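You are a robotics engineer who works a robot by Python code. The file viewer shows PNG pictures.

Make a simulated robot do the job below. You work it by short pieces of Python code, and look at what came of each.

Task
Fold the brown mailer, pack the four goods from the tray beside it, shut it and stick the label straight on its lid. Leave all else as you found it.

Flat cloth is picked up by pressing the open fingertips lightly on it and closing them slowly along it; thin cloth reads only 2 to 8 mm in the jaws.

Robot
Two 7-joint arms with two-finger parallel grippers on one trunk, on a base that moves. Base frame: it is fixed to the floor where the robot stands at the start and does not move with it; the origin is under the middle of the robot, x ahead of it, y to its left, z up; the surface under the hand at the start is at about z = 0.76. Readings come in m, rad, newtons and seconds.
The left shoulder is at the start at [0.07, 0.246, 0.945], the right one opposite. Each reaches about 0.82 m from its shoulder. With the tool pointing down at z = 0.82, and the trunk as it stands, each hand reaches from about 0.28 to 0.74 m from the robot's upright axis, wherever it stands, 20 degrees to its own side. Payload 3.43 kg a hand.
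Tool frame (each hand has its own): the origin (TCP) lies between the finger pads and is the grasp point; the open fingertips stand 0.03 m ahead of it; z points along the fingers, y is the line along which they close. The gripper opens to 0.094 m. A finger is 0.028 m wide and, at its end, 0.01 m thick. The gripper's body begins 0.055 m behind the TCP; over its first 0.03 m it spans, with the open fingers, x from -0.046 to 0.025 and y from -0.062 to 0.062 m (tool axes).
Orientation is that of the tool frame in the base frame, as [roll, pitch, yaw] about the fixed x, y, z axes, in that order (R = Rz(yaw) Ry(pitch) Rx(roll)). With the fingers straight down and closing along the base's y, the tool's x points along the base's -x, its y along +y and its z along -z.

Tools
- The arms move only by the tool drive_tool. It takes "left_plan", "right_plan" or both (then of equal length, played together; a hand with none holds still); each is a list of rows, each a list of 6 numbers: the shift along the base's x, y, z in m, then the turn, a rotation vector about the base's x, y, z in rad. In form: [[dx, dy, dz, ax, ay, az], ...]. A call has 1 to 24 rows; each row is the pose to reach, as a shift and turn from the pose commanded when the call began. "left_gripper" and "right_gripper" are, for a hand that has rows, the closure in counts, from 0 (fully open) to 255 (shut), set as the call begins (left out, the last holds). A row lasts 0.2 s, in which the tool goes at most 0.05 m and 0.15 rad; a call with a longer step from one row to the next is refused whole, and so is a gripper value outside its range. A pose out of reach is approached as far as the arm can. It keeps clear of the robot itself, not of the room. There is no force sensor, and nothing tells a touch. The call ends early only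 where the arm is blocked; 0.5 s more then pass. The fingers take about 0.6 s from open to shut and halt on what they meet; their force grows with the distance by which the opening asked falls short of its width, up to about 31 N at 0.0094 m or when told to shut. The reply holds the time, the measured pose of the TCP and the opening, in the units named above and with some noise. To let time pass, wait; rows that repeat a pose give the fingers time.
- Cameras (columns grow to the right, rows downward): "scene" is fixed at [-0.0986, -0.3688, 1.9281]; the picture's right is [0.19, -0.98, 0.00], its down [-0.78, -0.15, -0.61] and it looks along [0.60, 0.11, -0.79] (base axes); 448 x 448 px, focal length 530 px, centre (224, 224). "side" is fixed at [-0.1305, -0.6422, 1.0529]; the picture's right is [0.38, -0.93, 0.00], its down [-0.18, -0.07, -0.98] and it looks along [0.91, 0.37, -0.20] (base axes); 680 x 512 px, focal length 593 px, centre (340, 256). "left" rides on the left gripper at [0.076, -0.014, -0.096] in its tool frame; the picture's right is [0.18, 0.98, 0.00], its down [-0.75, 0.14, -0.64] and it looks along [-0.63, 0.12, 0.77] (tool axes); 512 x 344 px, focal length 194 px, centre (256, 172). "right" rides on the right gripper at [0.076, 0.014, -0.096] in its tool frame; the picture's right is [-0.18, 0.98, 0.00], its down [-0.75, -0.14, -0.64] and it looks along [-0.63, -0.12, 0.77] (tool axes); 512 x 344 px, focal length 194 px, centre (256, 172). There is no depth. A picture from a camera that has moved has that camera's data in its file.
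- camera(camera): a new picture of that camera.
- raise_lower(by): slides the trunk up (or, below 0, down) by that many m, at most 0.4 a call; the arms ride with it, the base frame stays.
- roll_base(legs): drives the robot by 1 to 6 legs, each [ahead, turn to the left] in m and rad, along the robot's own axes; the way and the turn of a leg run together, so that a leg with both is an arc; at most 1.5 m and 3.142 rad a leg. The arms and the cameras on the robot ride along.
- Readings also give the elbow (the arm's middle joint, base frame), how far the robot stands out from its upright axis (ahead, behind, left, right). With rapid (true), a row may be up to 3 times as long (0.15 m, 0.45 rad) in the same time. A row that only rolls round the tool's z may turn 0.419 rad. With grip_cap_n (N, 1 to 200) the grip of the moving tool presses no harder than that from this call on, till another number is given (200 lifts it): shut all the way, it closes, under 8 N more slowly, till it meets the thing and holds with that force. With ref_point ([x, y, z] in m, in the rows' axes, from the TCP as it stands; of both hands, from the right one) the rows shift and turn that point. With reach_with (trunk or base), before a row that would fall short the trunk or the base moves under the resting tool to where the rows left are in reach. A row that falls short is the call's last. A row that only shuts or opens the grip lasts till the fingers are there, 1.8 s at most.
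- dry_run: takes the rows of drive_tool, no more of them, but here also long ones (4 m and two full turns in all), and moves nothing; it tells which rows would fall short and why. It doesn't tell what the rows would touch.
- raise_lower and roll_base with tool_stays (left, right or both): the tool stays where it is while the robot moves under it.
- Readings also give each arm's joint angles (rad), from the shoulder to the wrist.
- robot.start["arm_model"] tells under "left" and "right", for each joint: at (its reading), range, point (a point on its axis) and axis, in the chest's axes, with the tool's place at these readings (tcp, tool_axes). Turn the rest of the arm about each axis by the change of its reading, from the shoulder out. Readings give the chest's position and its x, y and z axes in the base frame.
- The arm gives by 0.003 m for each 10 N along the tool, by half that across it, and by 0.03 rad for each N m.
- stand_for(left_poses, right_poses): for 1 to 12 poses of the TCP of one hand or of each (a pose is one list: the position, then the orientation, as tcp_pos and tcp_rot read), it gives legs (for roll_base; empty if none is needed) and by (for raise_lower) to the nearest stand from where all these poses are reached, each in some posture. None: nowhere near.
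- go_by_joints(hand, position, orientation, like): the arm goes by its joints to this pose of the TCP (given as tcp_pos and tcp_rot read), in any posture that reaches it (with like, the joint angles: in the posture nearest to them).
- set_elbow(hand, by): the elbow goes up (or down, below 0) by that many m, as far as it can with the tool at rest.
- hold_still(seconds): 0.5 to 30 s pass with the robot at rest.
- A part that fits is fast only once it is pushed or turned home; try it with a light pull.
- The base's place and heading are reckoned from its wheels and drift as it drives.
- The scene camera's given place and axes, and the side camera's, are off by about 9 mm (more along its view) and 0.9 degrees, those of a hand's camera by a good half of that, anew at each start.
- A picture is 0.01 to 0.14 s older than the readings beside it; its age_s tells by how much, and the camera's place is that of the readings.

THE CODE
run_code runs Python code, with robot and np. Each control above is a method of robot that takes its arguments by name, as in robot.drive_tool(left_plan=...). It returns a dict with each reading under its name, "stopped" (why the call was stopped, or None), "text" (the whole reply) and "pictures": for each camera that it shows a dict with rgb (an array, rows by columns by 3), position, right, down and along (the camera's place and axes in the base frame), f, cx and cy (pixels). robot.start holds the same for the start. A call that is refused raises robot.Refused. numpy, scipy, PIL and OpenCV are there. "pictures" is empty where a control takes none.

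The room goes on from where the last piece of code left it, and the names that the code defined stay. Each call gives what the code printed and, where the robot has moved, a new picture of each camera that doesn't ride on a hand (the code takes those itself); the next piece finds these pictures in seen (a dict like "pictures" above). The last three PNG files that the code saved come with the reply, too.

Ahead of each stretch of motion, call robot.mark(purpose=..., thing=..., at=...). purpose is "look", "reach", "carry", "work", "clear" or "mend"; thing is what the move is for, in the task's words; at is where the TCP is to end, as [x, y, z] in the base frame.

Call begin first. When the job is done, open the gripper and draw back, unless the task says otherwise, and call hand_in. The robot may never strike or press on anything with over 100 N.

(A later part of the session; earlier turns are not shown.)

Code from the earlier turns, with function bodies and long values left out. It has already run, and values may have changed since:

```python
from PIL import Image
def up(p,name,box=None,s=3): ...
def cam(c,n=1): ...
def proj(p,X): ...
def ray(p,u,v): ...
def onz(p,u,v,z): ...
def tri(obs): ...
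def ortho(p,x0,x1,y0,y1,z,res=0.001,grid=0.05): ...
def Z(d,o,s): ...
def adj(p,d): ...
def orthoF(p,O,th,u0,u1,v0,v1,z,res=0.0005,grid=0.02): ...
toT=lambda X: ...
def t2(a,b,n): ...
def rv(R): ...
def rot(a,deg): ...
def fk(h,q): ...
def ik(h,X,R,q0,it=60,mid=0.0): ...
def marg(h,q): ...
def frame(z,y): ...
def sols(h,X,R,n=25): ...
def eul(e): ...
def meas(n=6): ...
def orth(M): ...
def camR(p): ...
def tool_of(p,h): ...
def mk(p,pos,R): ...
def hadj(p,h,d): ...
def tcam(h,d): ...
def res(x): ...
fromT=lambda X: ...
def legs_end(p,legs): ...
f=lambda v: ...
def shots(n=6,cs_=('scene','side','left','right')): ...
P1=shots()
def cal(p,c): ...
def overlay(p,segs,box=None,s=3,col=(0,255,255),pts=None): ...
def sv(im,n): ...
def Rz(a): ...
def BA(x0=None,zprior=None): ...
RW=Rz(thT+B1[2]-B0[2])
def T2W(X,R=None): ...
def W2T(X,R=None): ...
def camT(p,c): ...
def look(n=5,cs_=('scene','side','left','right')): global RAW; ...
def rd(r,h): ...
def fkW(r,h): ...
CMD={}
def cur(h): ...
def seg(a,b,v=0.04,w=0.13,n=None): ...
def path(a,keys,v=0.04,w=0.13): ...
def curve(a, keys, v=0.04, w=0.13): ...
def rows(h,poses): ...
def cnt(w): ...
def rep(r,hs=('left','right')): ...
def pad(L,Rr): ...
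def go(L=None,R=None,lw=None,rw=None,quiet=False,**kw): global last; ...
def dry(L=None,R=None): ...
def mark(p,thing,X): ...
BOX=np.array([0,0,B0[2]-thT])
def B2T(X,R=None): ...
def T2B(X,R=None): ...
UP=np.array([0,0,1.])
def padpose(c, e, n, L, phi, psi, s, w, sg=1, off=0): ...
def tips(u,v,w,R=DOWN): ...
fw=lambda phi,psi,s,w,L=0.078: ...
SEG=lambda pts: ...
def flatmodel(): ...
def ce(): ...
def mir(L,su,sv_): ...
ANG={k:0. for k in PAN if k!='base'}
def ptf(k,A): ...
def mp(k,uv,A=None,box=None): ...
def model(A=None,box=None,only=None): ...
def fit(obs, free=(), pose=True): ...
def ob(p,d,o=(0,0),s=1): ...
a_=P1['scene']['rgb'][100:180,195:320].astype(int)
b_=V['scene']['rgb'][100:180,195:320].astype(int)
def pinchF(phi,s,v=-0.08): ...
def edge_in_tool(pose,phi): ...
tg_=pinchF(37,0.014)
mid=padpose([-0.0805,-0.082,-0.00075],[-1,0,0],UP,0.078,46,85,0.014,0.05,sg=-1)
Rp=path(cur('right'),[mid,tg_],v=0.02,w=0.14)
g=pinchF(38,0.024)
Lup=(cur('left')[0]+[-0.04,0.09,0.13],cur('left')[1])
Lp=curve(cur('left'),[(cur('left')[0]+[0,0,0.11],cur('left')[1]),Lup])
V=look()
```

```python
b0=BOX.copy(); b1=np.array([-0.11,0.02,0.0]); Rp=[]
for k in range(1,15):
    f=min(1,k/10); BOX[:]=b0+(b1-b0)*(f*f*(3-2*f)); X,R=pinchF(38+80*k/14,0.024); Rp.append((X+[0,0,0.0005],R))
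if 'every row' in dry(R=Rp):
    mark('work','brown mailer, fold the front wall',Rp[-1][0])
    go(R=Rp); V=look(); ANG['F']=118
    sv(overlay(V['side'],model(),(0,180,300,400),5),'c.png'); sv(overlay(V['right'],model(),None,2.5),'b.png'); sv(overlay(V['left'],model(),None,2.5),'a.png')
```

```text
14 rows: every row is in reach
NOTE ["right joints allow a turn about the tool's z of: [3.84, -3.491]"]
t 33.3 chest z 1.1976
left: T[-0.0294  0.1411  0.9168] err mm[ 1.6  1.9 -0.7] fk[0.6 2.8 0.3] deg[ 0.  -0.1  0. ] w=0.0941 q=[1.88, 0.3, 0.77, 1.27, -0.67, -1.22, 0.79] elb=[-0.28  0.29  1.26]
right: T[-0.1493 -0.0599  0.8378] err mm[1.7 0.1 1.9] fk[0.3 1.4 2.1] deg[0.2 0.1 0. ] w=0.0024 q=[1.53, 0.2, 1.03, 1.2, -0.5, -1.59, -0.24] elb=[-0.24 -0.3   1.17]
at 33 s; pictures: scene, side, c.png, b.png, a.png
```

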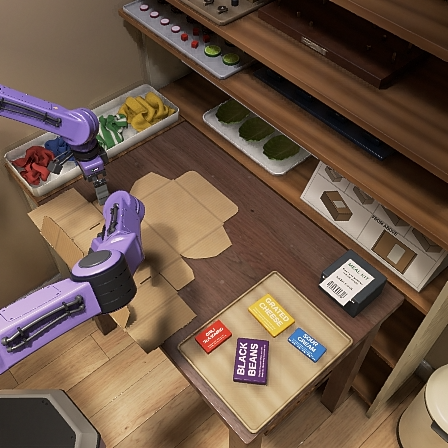

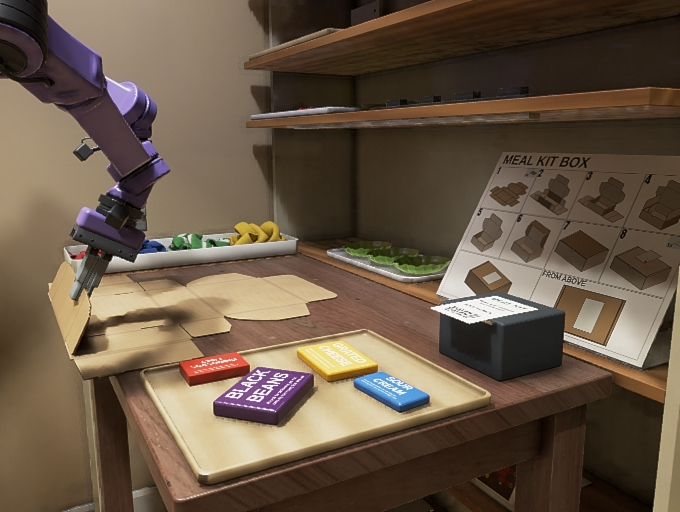

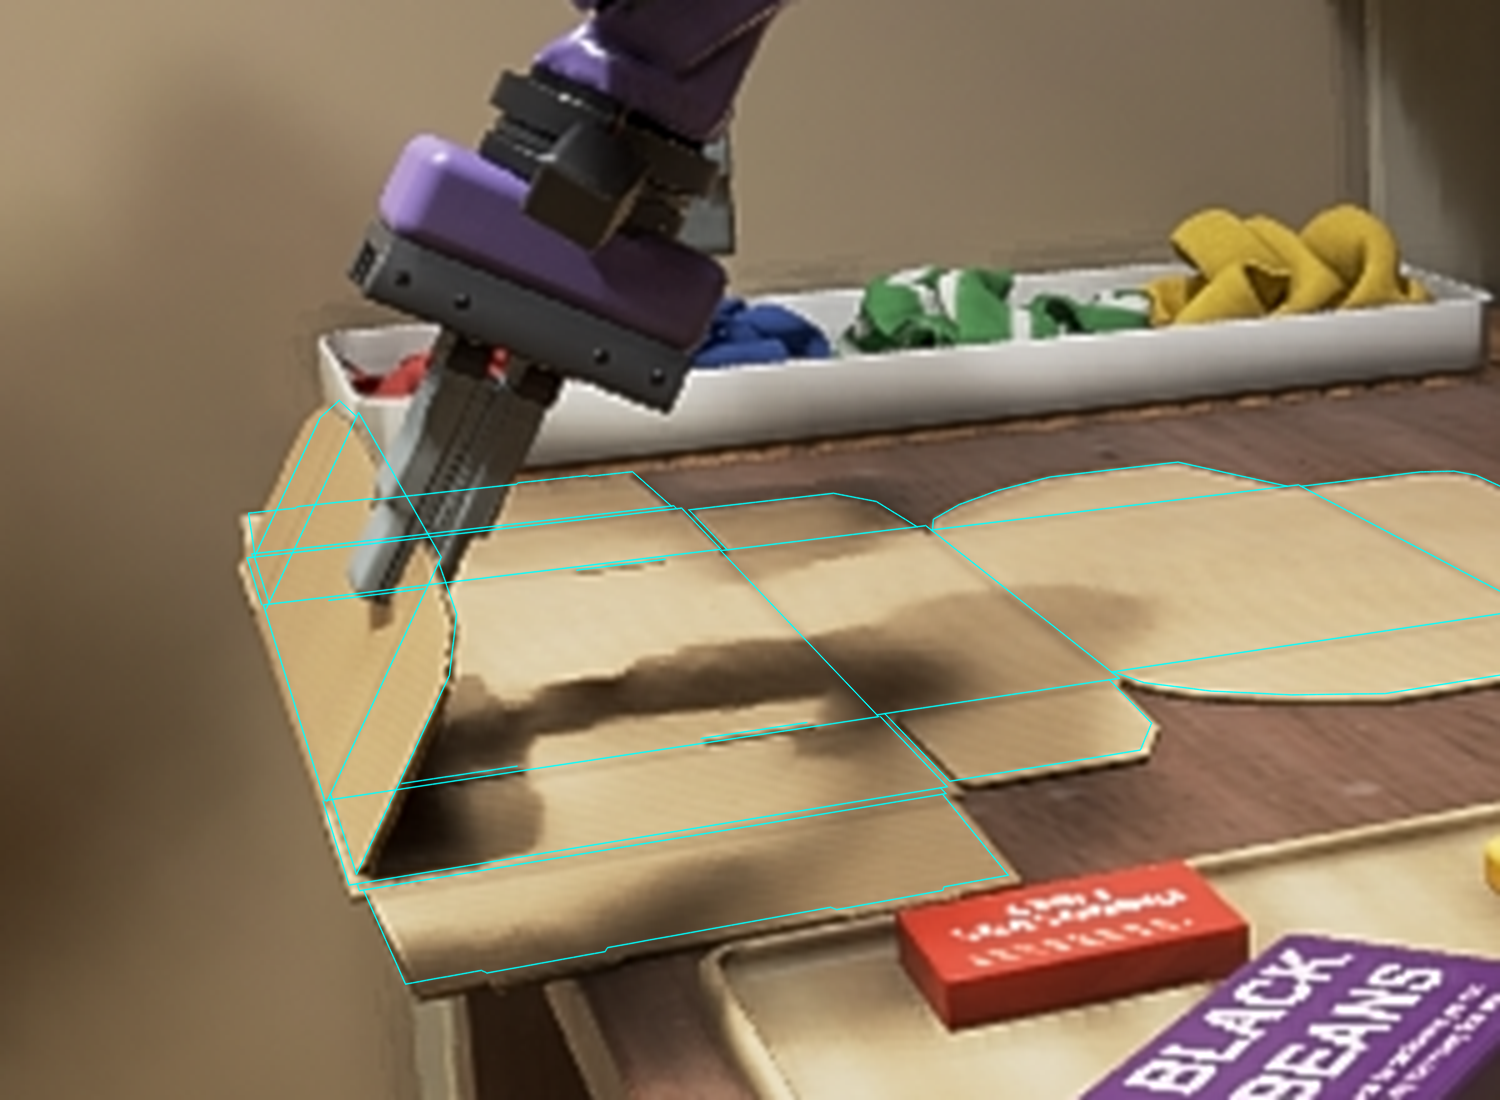

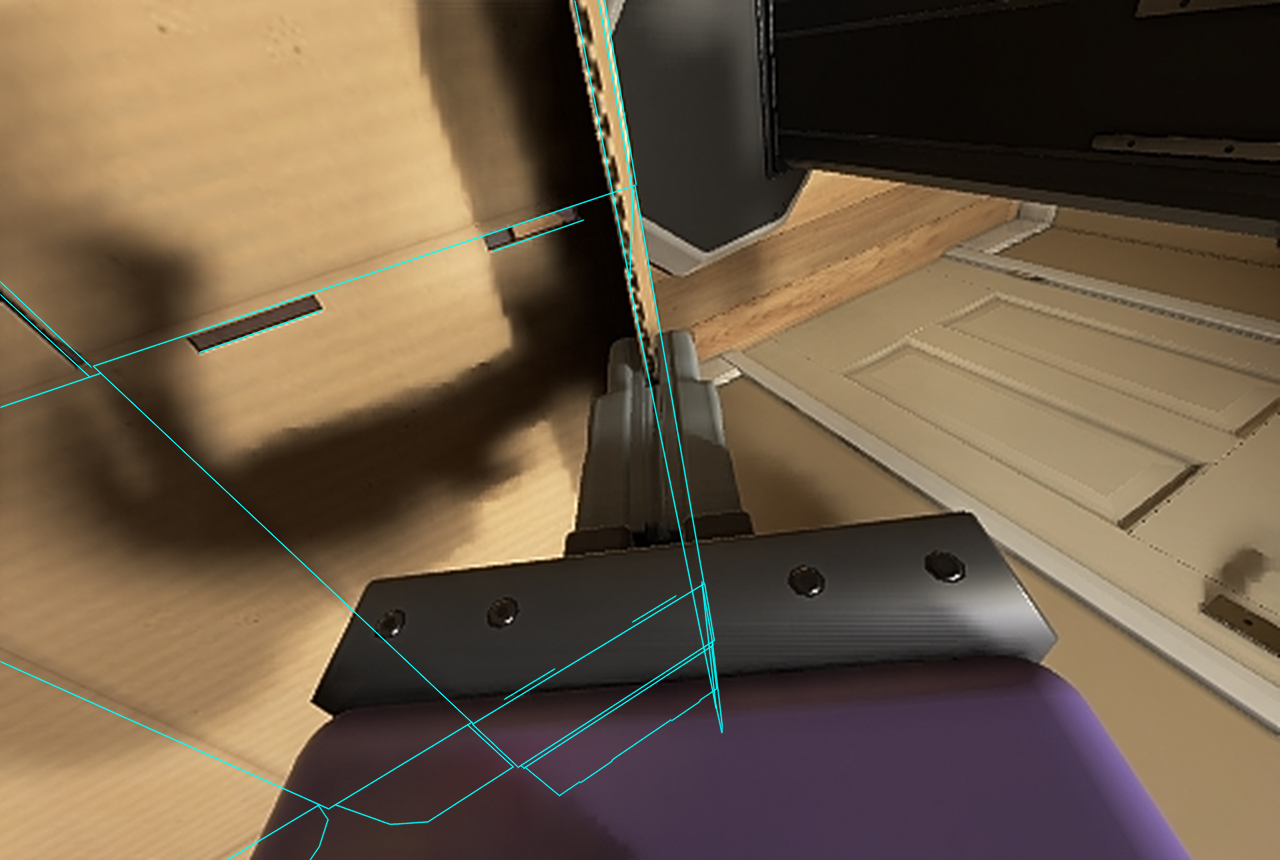

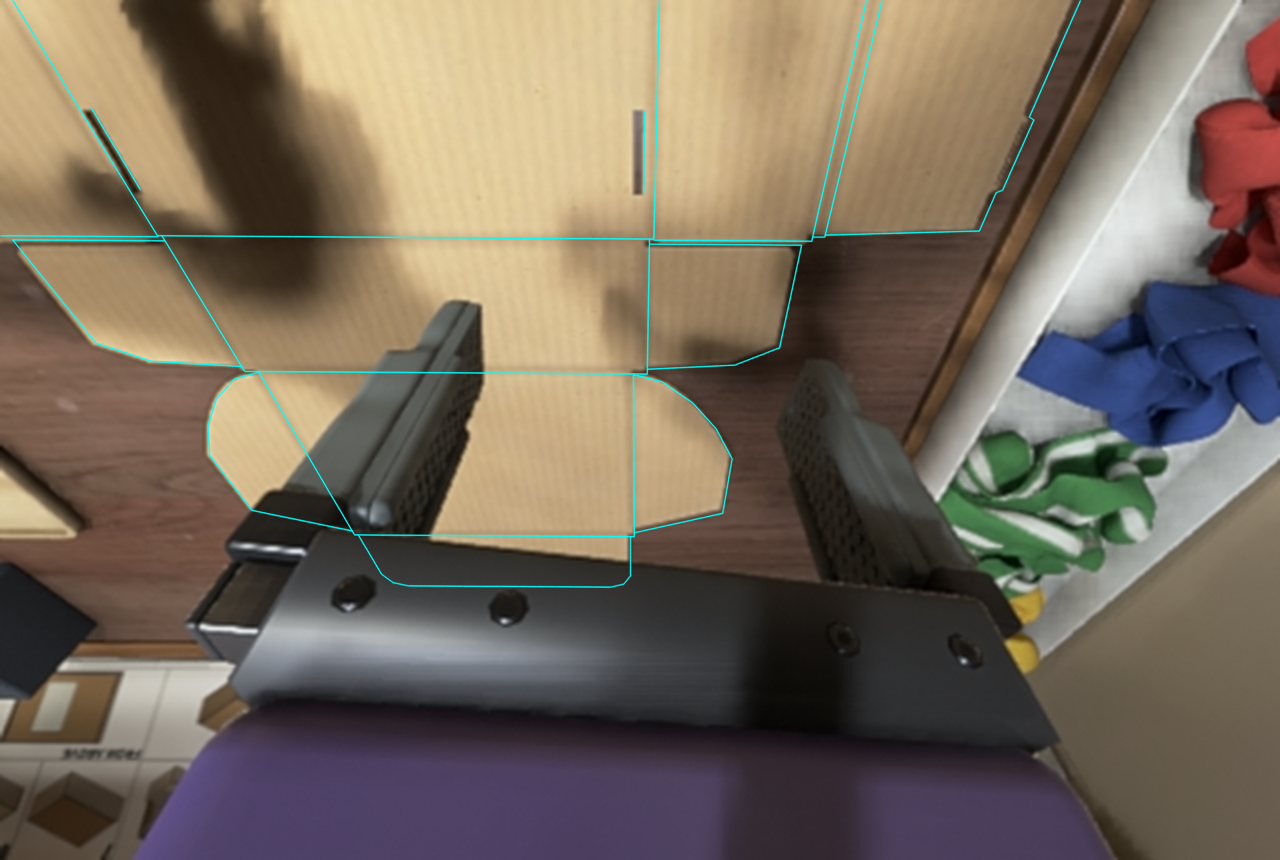

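```python
Rp=[pinchF(p,0.024) for p in (111,104,97,91)]
mark('clear','brown mailer, front wall',Rp[-1][0])
go(R=Rp,quiet=True); go(R=[Rp[-1]]*2,rw=0.06)
V=look(); ANG['F']=90
sv(overlay(V['side'],model(),(0,180,300,400),5),'c.png'); sv(overlay(V['right'],model(),None,2.5),'b.png')
```

```text
NOTE ["right joints allow a turn about the tool's z of: [3.665, -3.316]"]
NOTE ["right joints allow a turn about the tool's z of: [3.665, -3.316]"]
t 35.9 chest z 1.1932
left: T[-0.0294  0.1412  0.9169] err mm[ 1.6  2.  -0.6] fk[1.5 1.6 0.8] deg[ 0. -0.  0.] w=0.0941 q=[1.89, 0.3, 0.78, 1.28, -0.66, -1.23, 0.79] elb=[-0.29  0.3   1.26]
right: T[-0.1884 -0.0599  0.8454] err mm[0.7 0.1 0.2] fk[1.4 0.2 1.8] deg[ 0.2 -0.2  0. ] w=0.0599 q=[1.81, 0.28, 0.86, 1.81, -1.16, -1.05, 0.17] elb=[-0.24 -0.32  1.24]
at 36 s; pictures: scene, side, c.png, b.png
```

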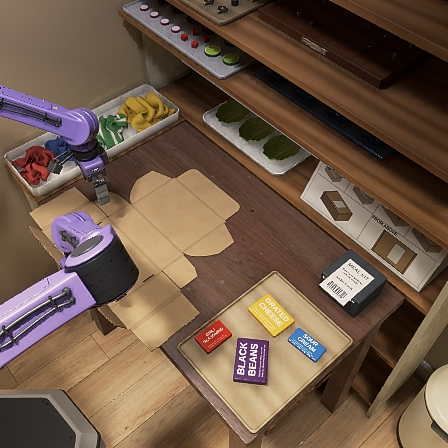

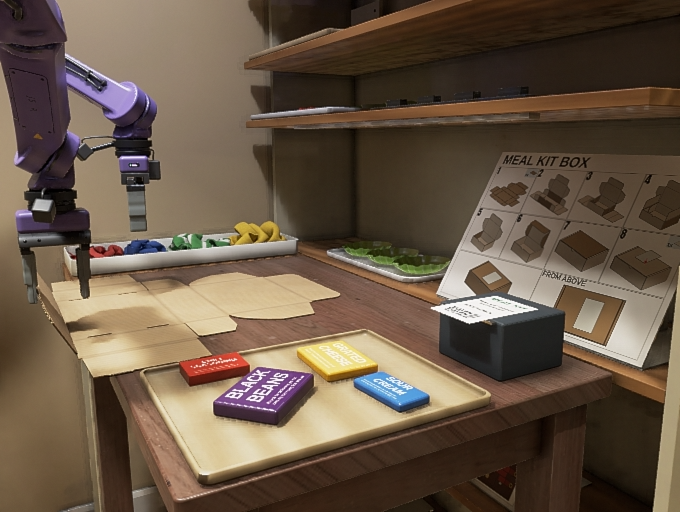

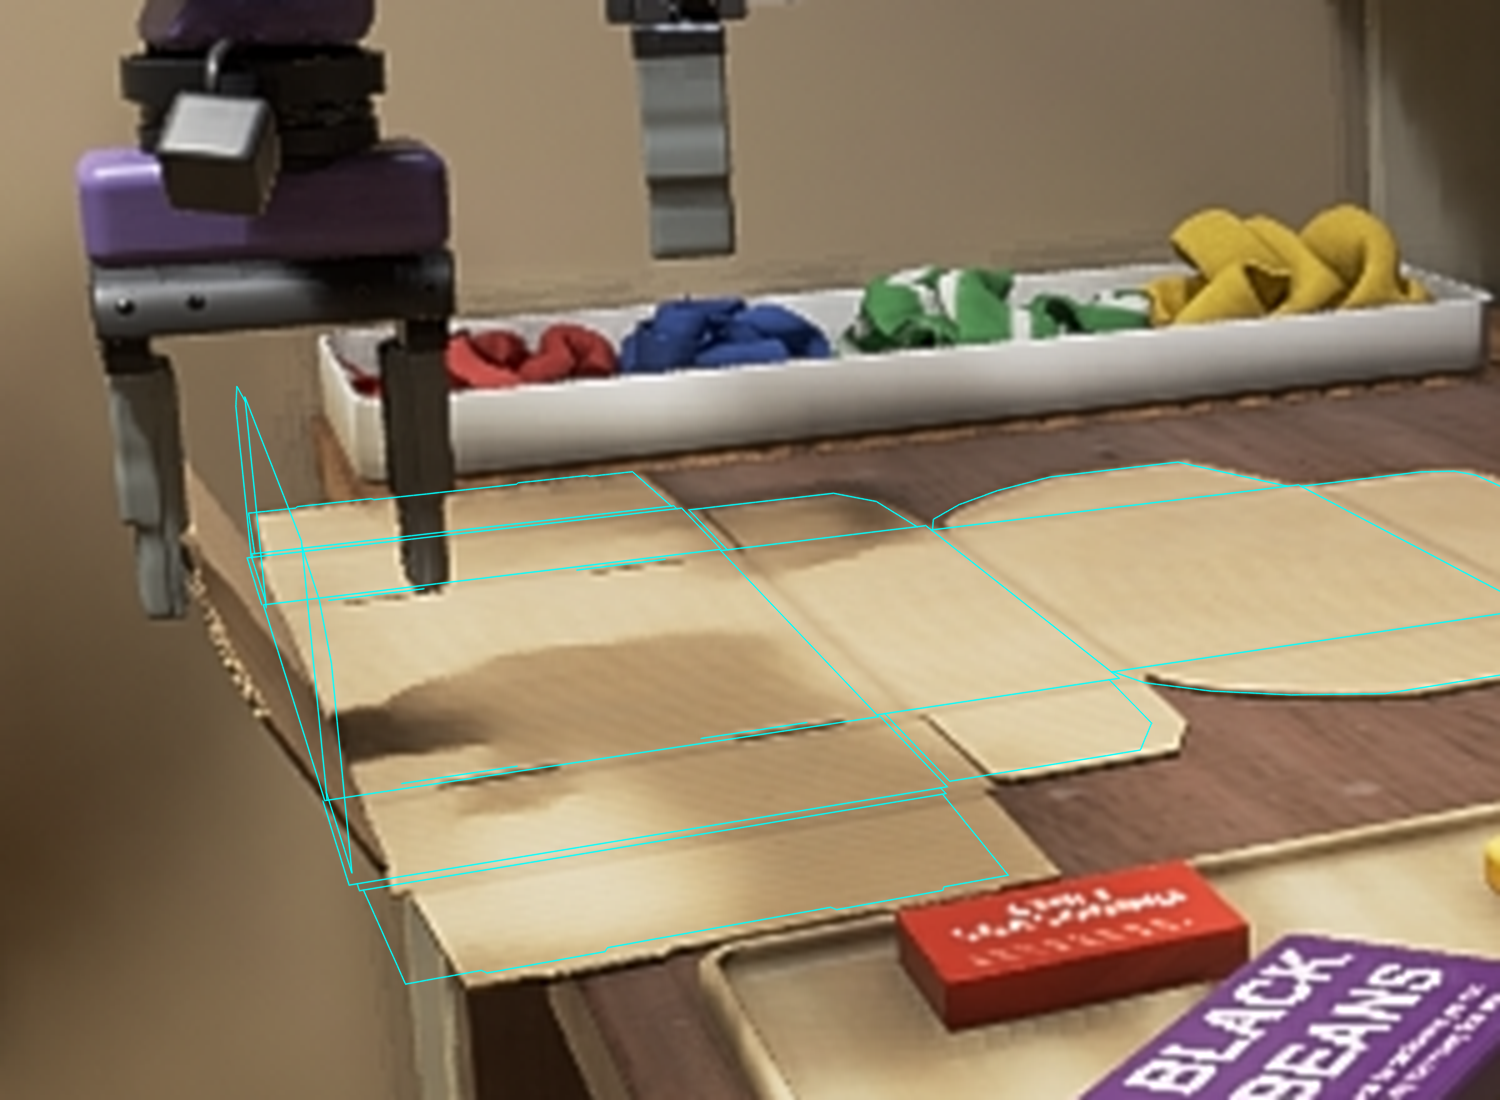

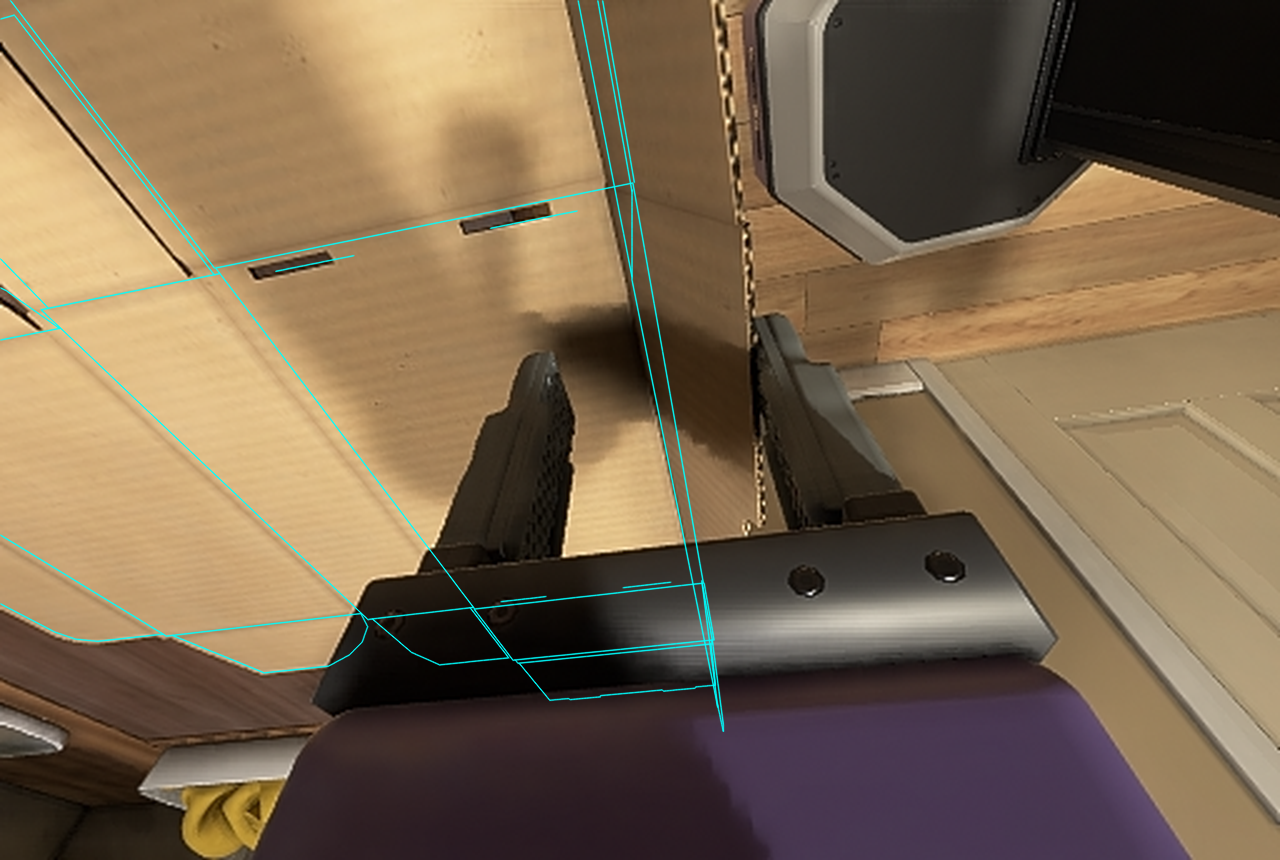

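```python
ANG['F']=60
fit(ob(V['right'],{'s1':(550,209),'s2':(462,228),'s3':(331,259),'s4':(252,274),('F',(-158.7,-121.8)):(739,225),('base',(83,-122.8)):(190,274)},s=2.5)+ob(V['side'],{'l1':(345,603),'l4':(683,562)},(0,180),5),free=['F'])
sv(overlay(V['side'],model(),(0,180,300,400),5),'c.png'); sv(overlay(V['right'],model(),None,2.5),'b.png'); sv(overlay(V['left'],model(),None,2.5),'a.png')
```

```text
BOX [-0.1029  0.0183] 1.09 {'F': np.float64(63.3)} res [-0.4, -0.6, 0.3, -0.5, -0.9, -0.9, -0.0, 0.0, 0.4, 1.5, -0.2, 0.8, -0.3, -0.6, -0.9, -0.9]
at 36 s; pictures: c.png, b.png, a.png
```

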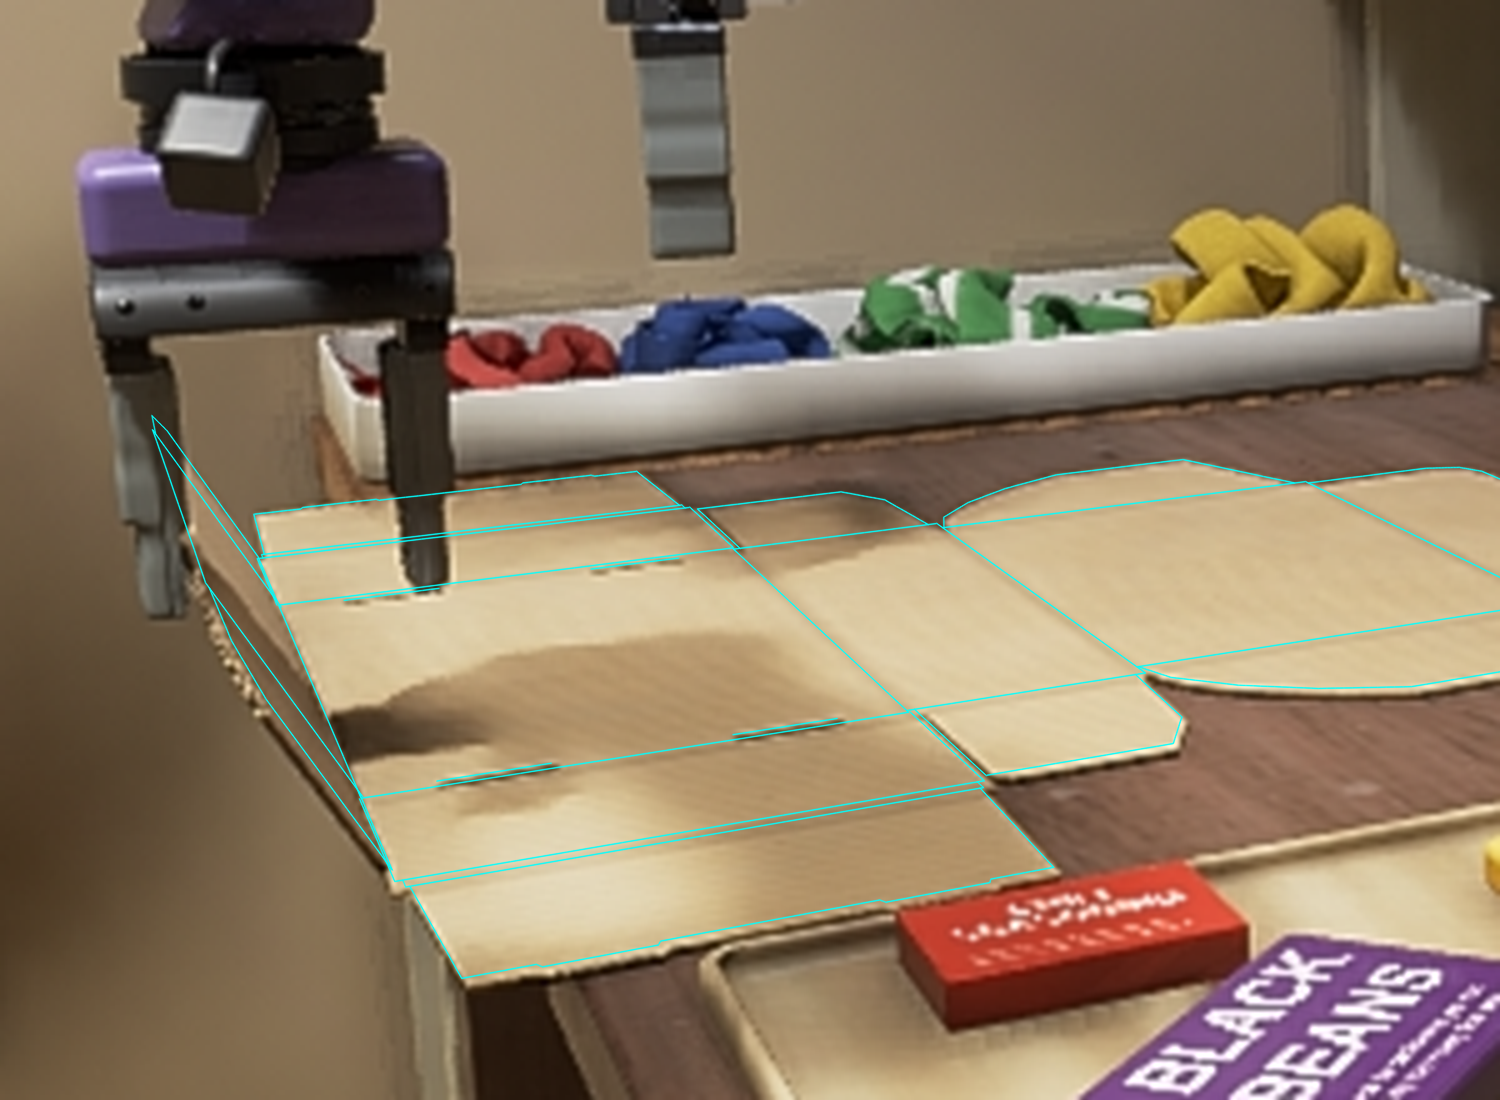

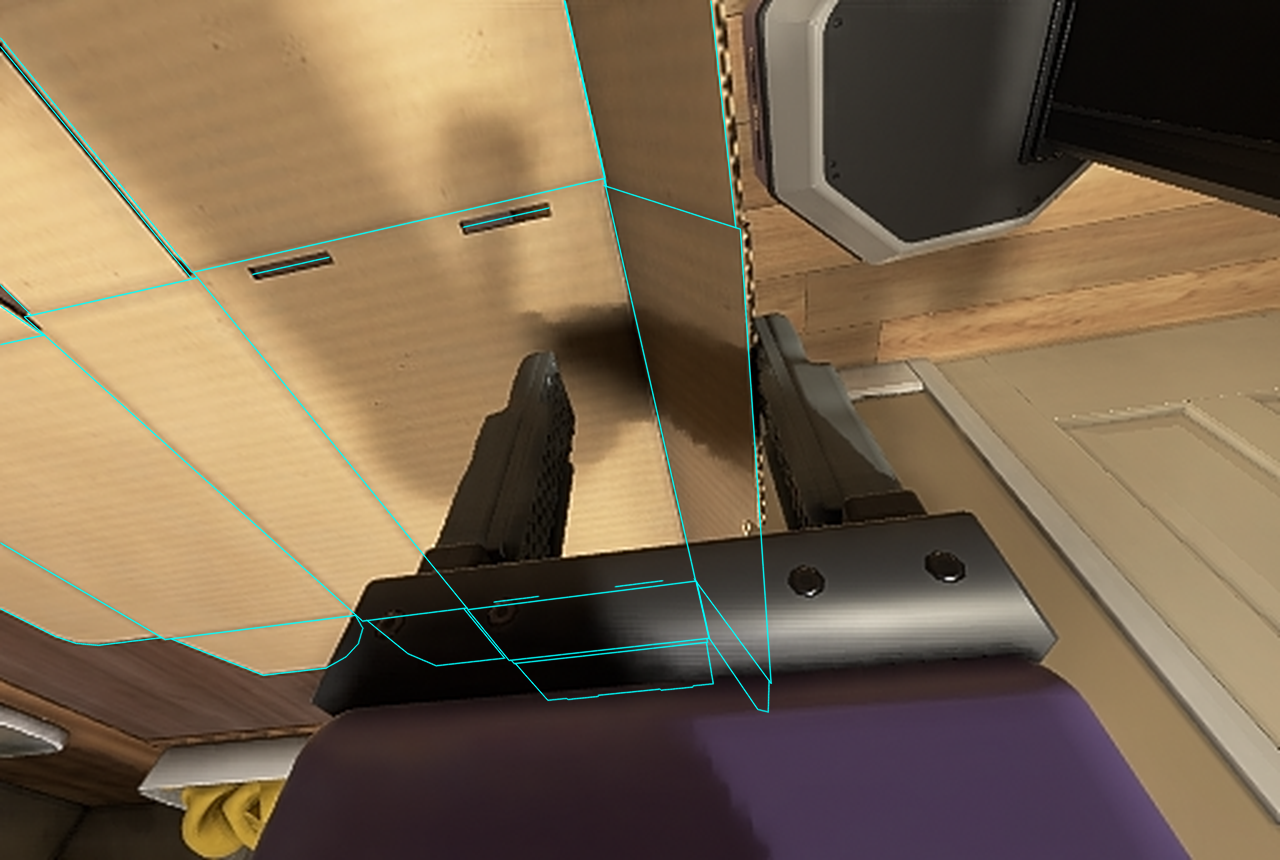

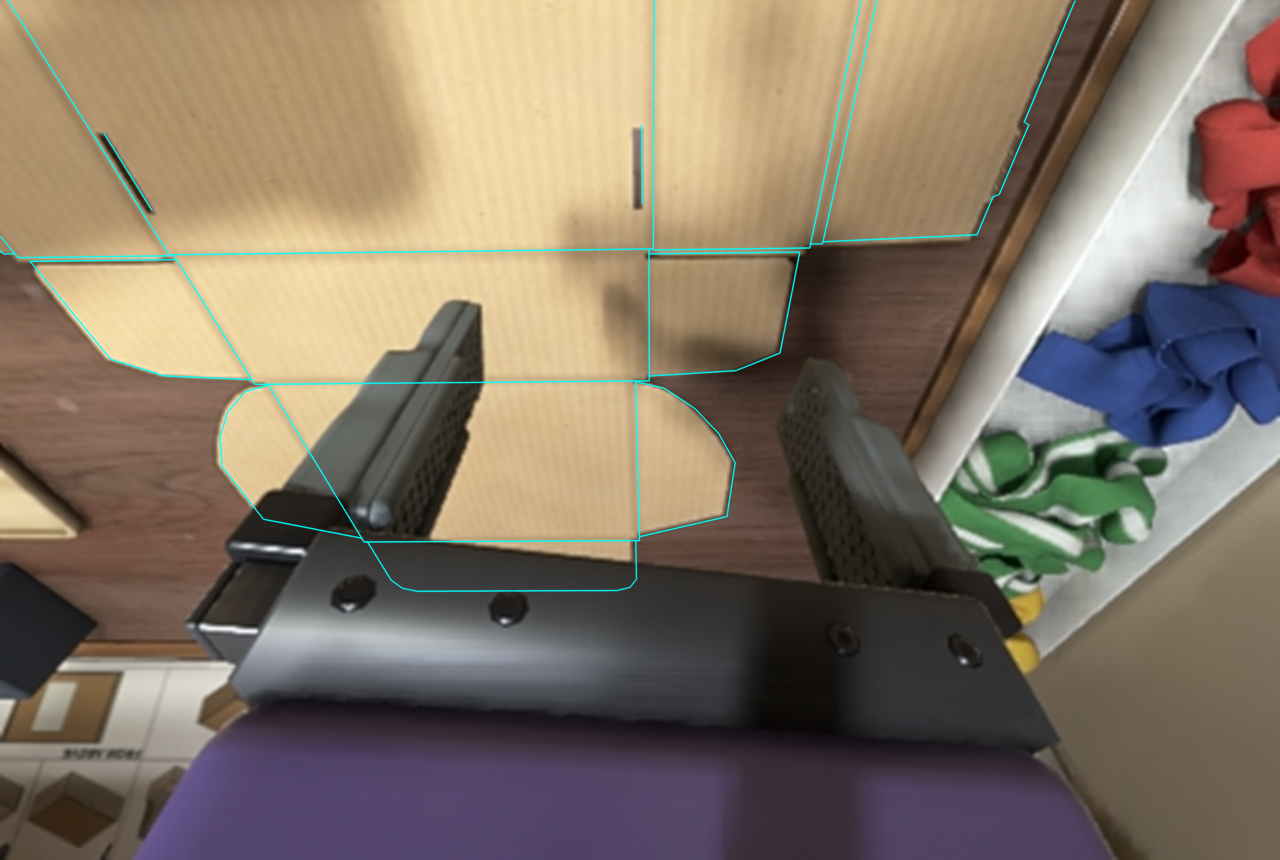

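```python
TH=0.0025
g=pinchF(62,0.024)
R1=seg(cur('right'),g,w=0.14)
b0=BOX.copy(); R2=[]
for k in range(1,10):
    f=min(1,k/6); BOX[:]=b0+(b1-b0)*f; R2.append(pinchF(62+68*k/9,0.024))
def faceF(phi,r=0.055,v=0.06,gap=0.0):
    f=np.radians(phi); e=np.array([-np.cos(f),0,np.sin(f)]); m=np.array([np.sin(f),0,np.cos(f)])
    c=np.array([-0.0805,v,0])+r*e-(TH+gap)*m
    return tips(c[0]-0.013,c[1],c[2])
Lp=curve(cur('left'),[(faceF(130,gap=0.02)[0]+[-0.02,0.04,0.08],faceF(130)[1]),faceF(130,gap=0.002)])
dry(R=R1+R2); dry([cur('left')]*(len(R1)+4)+Lp,R1+R2); print(len(R1),len(Lp))
dry(Lp+[faceF(p) for p in (145,160,177)])
BOX[:]=b0
```

```text
13 rows: every row is in reach
14 rows: every row is in reach
4 6
9 rows: every row is in reach
at 36 s; pictures: scene, side
```

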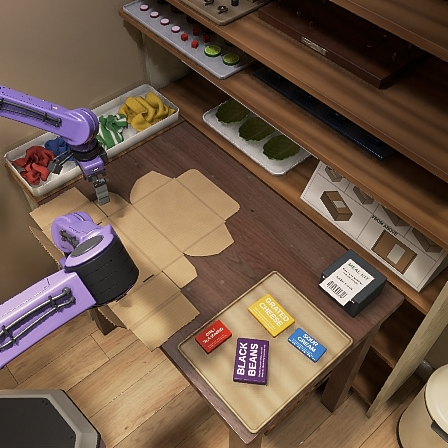

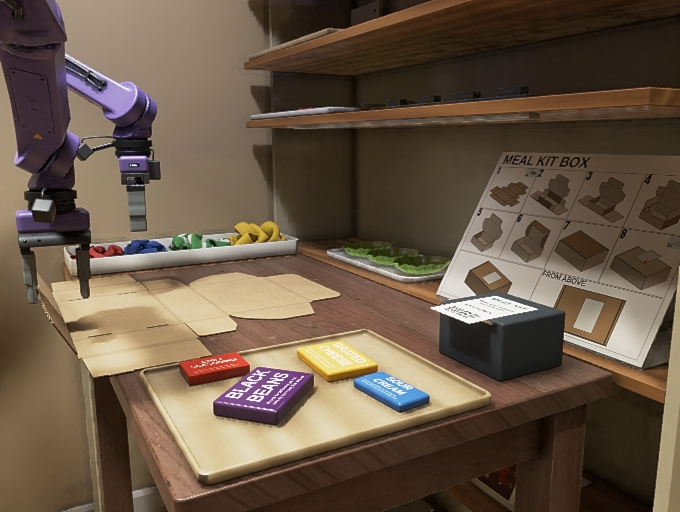

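```python
def shift(h,d): CMD[h]=(CMD[h][0]+RW@np.asarray(d,float),CMD[h][1])
shift('left',[0.001,0.0016,-0.0003]); shift('right',[0.0006,0.0005,0.0005])
_go=go
def go(*a,**k):
    import io,contextlib
    buf=io.StringIO()
    try:
        with contextlib.redirect_stdout(buf): r=_go(*a,**k)
    finally:
        for l in buf.getvalue().split('\n'):
            if l.startswith('NOTE'):
                ex=[e for e in eval(l[5:]) if 'joints allow' not in e]
                if ex: print('NOTE',ex)
            elif l: print(l)
    return r
mark('reach','brown mailer, front wall',g[0])
go(R=seg(cur('right'),g,w=0.14),quiet=True)
V=look(cs_=('right',)); sv(overlay(V['right'],model(),(100,0,400,240),4),'a.png'); Vrest=V
go(R=[g]*2,rw=0.0,quiet=True)
BOX[:]=b1
Lp=curve(cur('left'),[(faceF(130,gap=0.02)[0]+[-0.02,0.04,0.08],faceF(130)[1]),faceF(130,gap=0.002)])
mark('work','brown mailer, crease the front wall',R2[-1][0])
go([cur('left')]*5+Lp,R2)
V=look(); ANG['F']=130
sv(overlay(V['side'],model(),(0,180,300,400),5),'c.png'); sv(overlay(V['left'],model(),None,2.5),'b.png')
```

```text
t 40.9 chest z 1.1945
left: T[-0.1704  0.0799  0.8395] err mm[ 1.2 -0.1  2.5] fk[0.1 0.1 2.3] deg[-0.2  0.2  0.1] w=0.0941 q=[1.97, 0.19, 0.6, 1.79, -1.0, -0.78, 1.35] elb=[-0.28  0.27  1.29]
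right: T[-0.1379 -0.0609  0.8282] err mm[-1.3 -0.9  2.6] fk[ 0.4 -1.2  2.9] deg[-0.1 -0.3 -0.2] w=0.0023 q=[1.43, 0.04, 0.97, 0.82, -0.16, -1.9, -0.3] elb=[-0.24 -0.25  1.14]
at 41 s; pictures: scene, side, a.png, c.png, b.png
```

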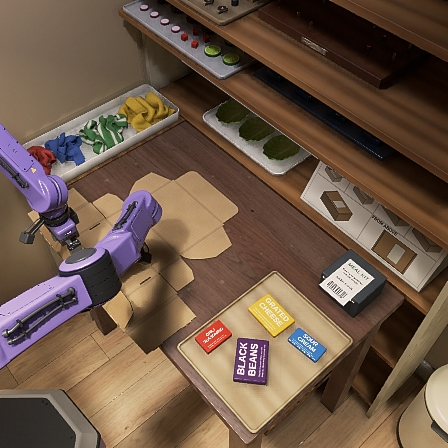

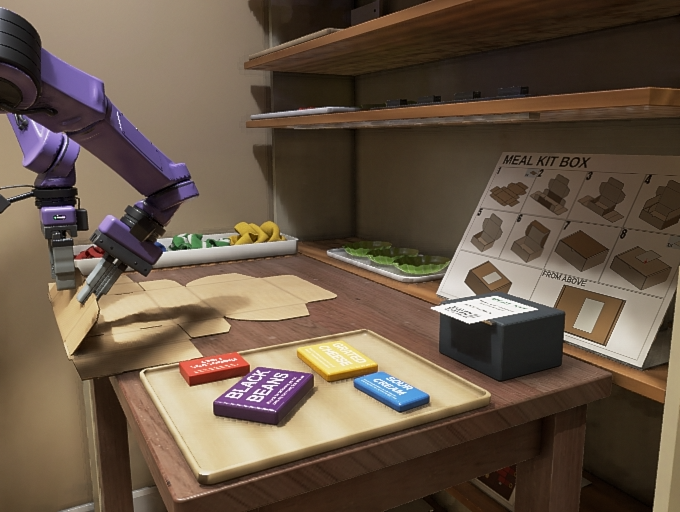

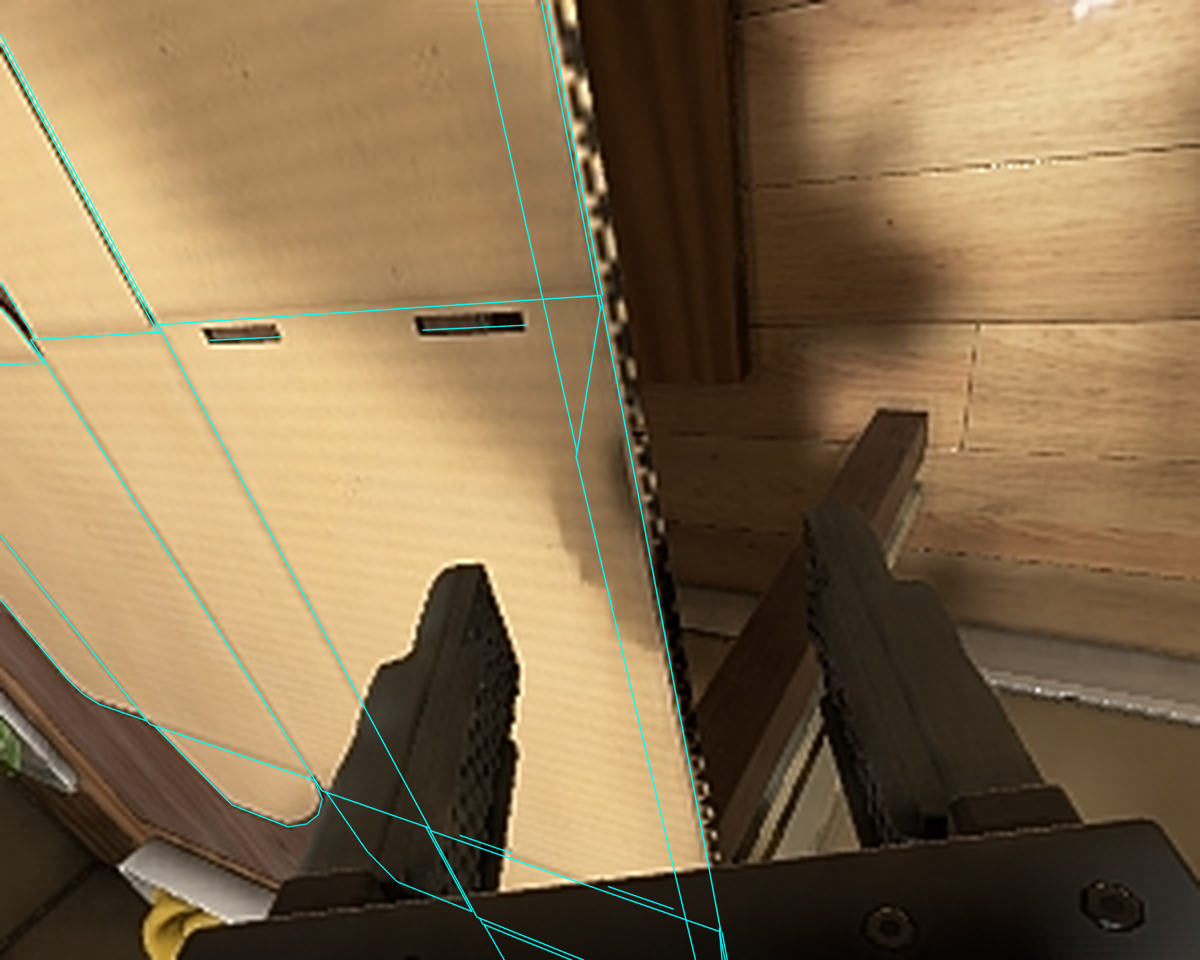

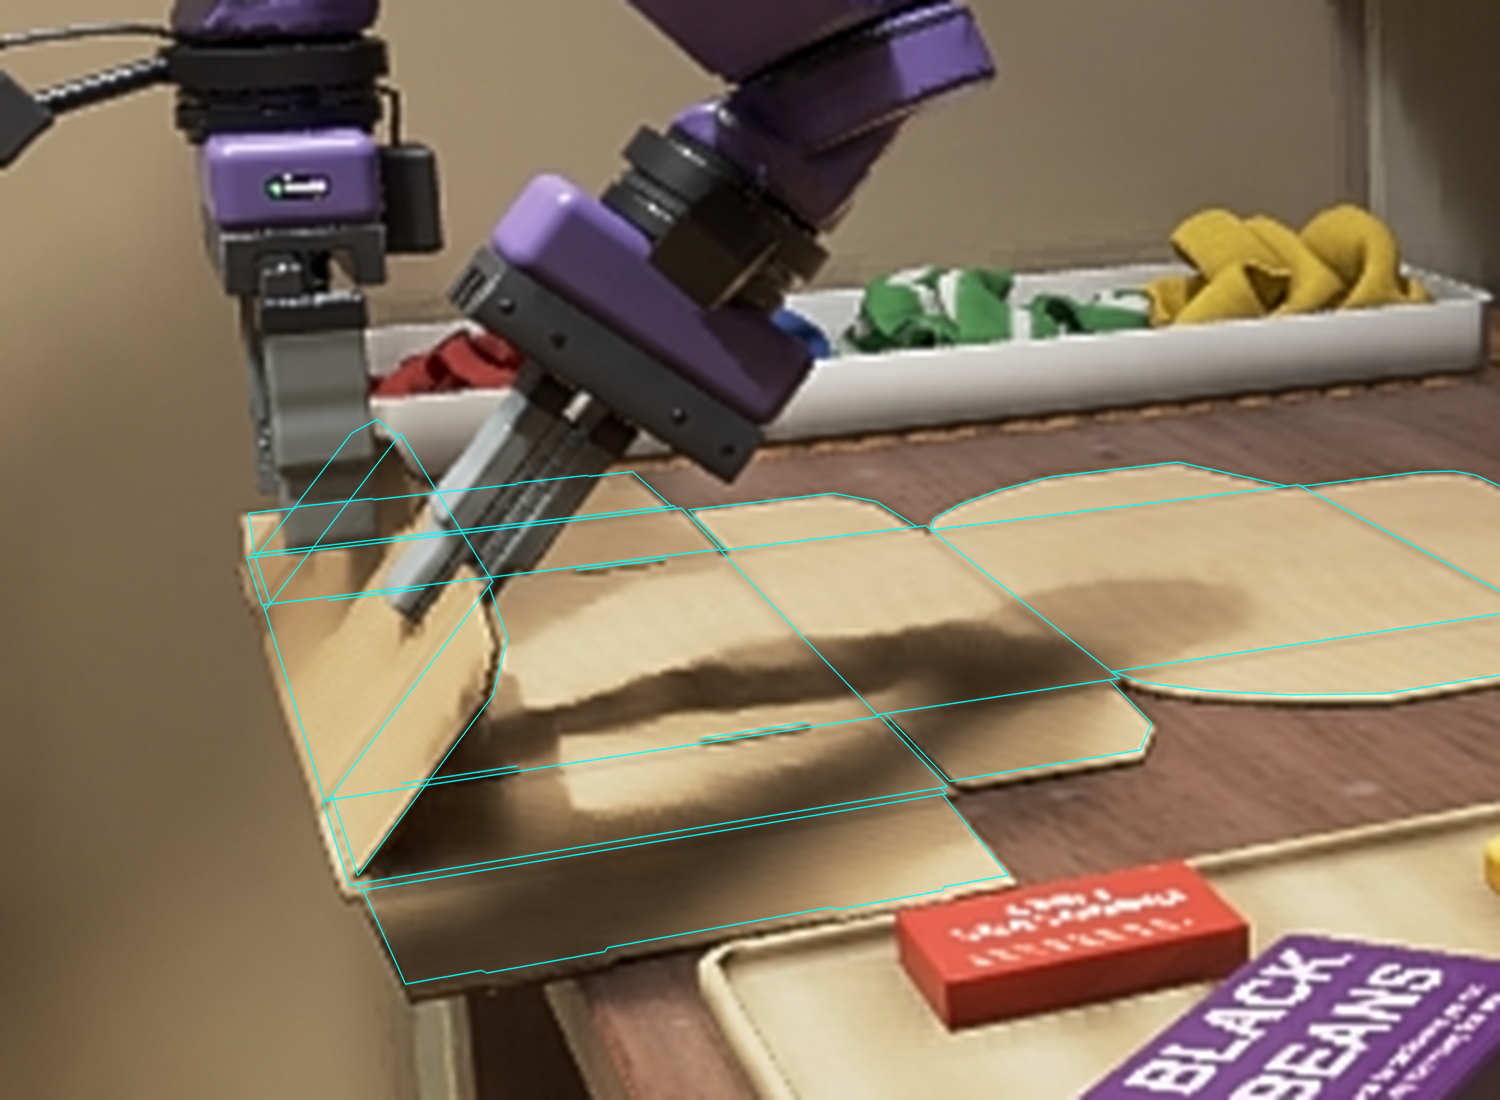

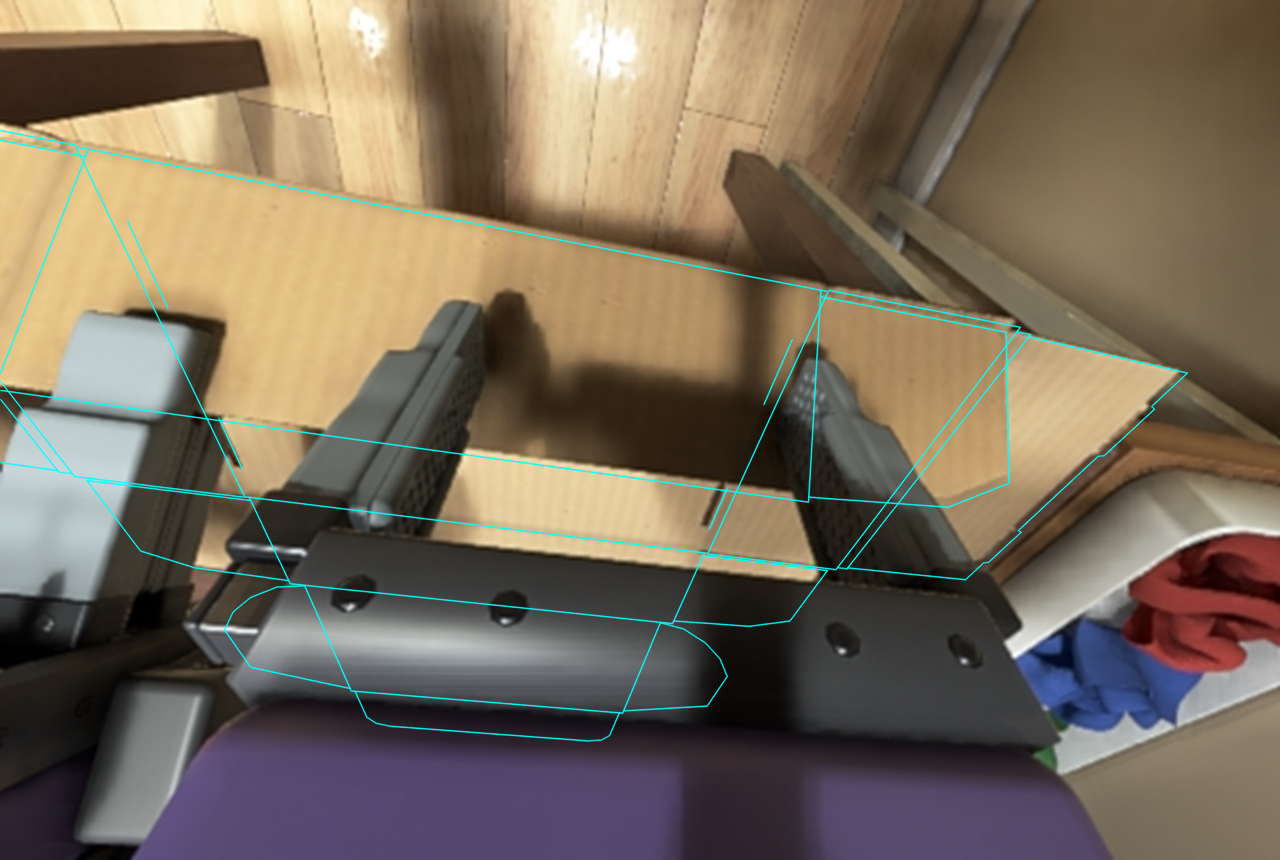

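```python
RX=frame([0,0,-1],[-1,0,0])
out=pinchF(130,-0.012); wait=tips(-0.075,-0.19,0.12,RX)
mark('clear','brown mailer, front wall',wait[0])
Rp=[cur('right')]+seg(cur('right'),out,n=2)+curve(out,[(out[0]+[0.01,-0.02,0.04],out[1]),wait])
Lp=[faceF(130)]*3+[faceF(p) for p in (135,141,148,154,160)]
go(Lp,Rp,rw=0.018)
V=look(); ANG['F']=160
sv(overlay(V['side'],model(),(0,220,260,400),6),'c.png'); sv(overlay(V['right'],model(),None,2.5),'b.png'); ce()
```

```text
t 43.4 chest z 1.1946
left: T[-0.1536  0.0786  0.814 ] err mm[-0.9 -1.4  0.8] fk[-0.3 -0.3  0.6] deg[-0.2  0.1  0.2] w=0.0941 q=[1.88, 0.16, 0.6, 1.67, -0.99, -0.78, 1.3] elb=[-0.28  0.26  1.26]
right: T[-0.1864 -0.1724  0.9144] err mm[-1.4 -2.4  2.4] fk[-0.2 -0.2  2.6] deg[ 0.2 -0.4  0.1] w=0.0184 q=[2.02, 0.71, 0.81, 2.09, -1.16, -1.19, 0.05] elb=[-0.3  -0.44  1.28]
left cam err [-1.2 -2.4  1.5] B [-43.8  57.6  52.7]
right cam err [-1.  -4.   3.6] B [ -76.  -194.   153.6]
at 43 s; pictures: scene, side, c.png, b.png
```

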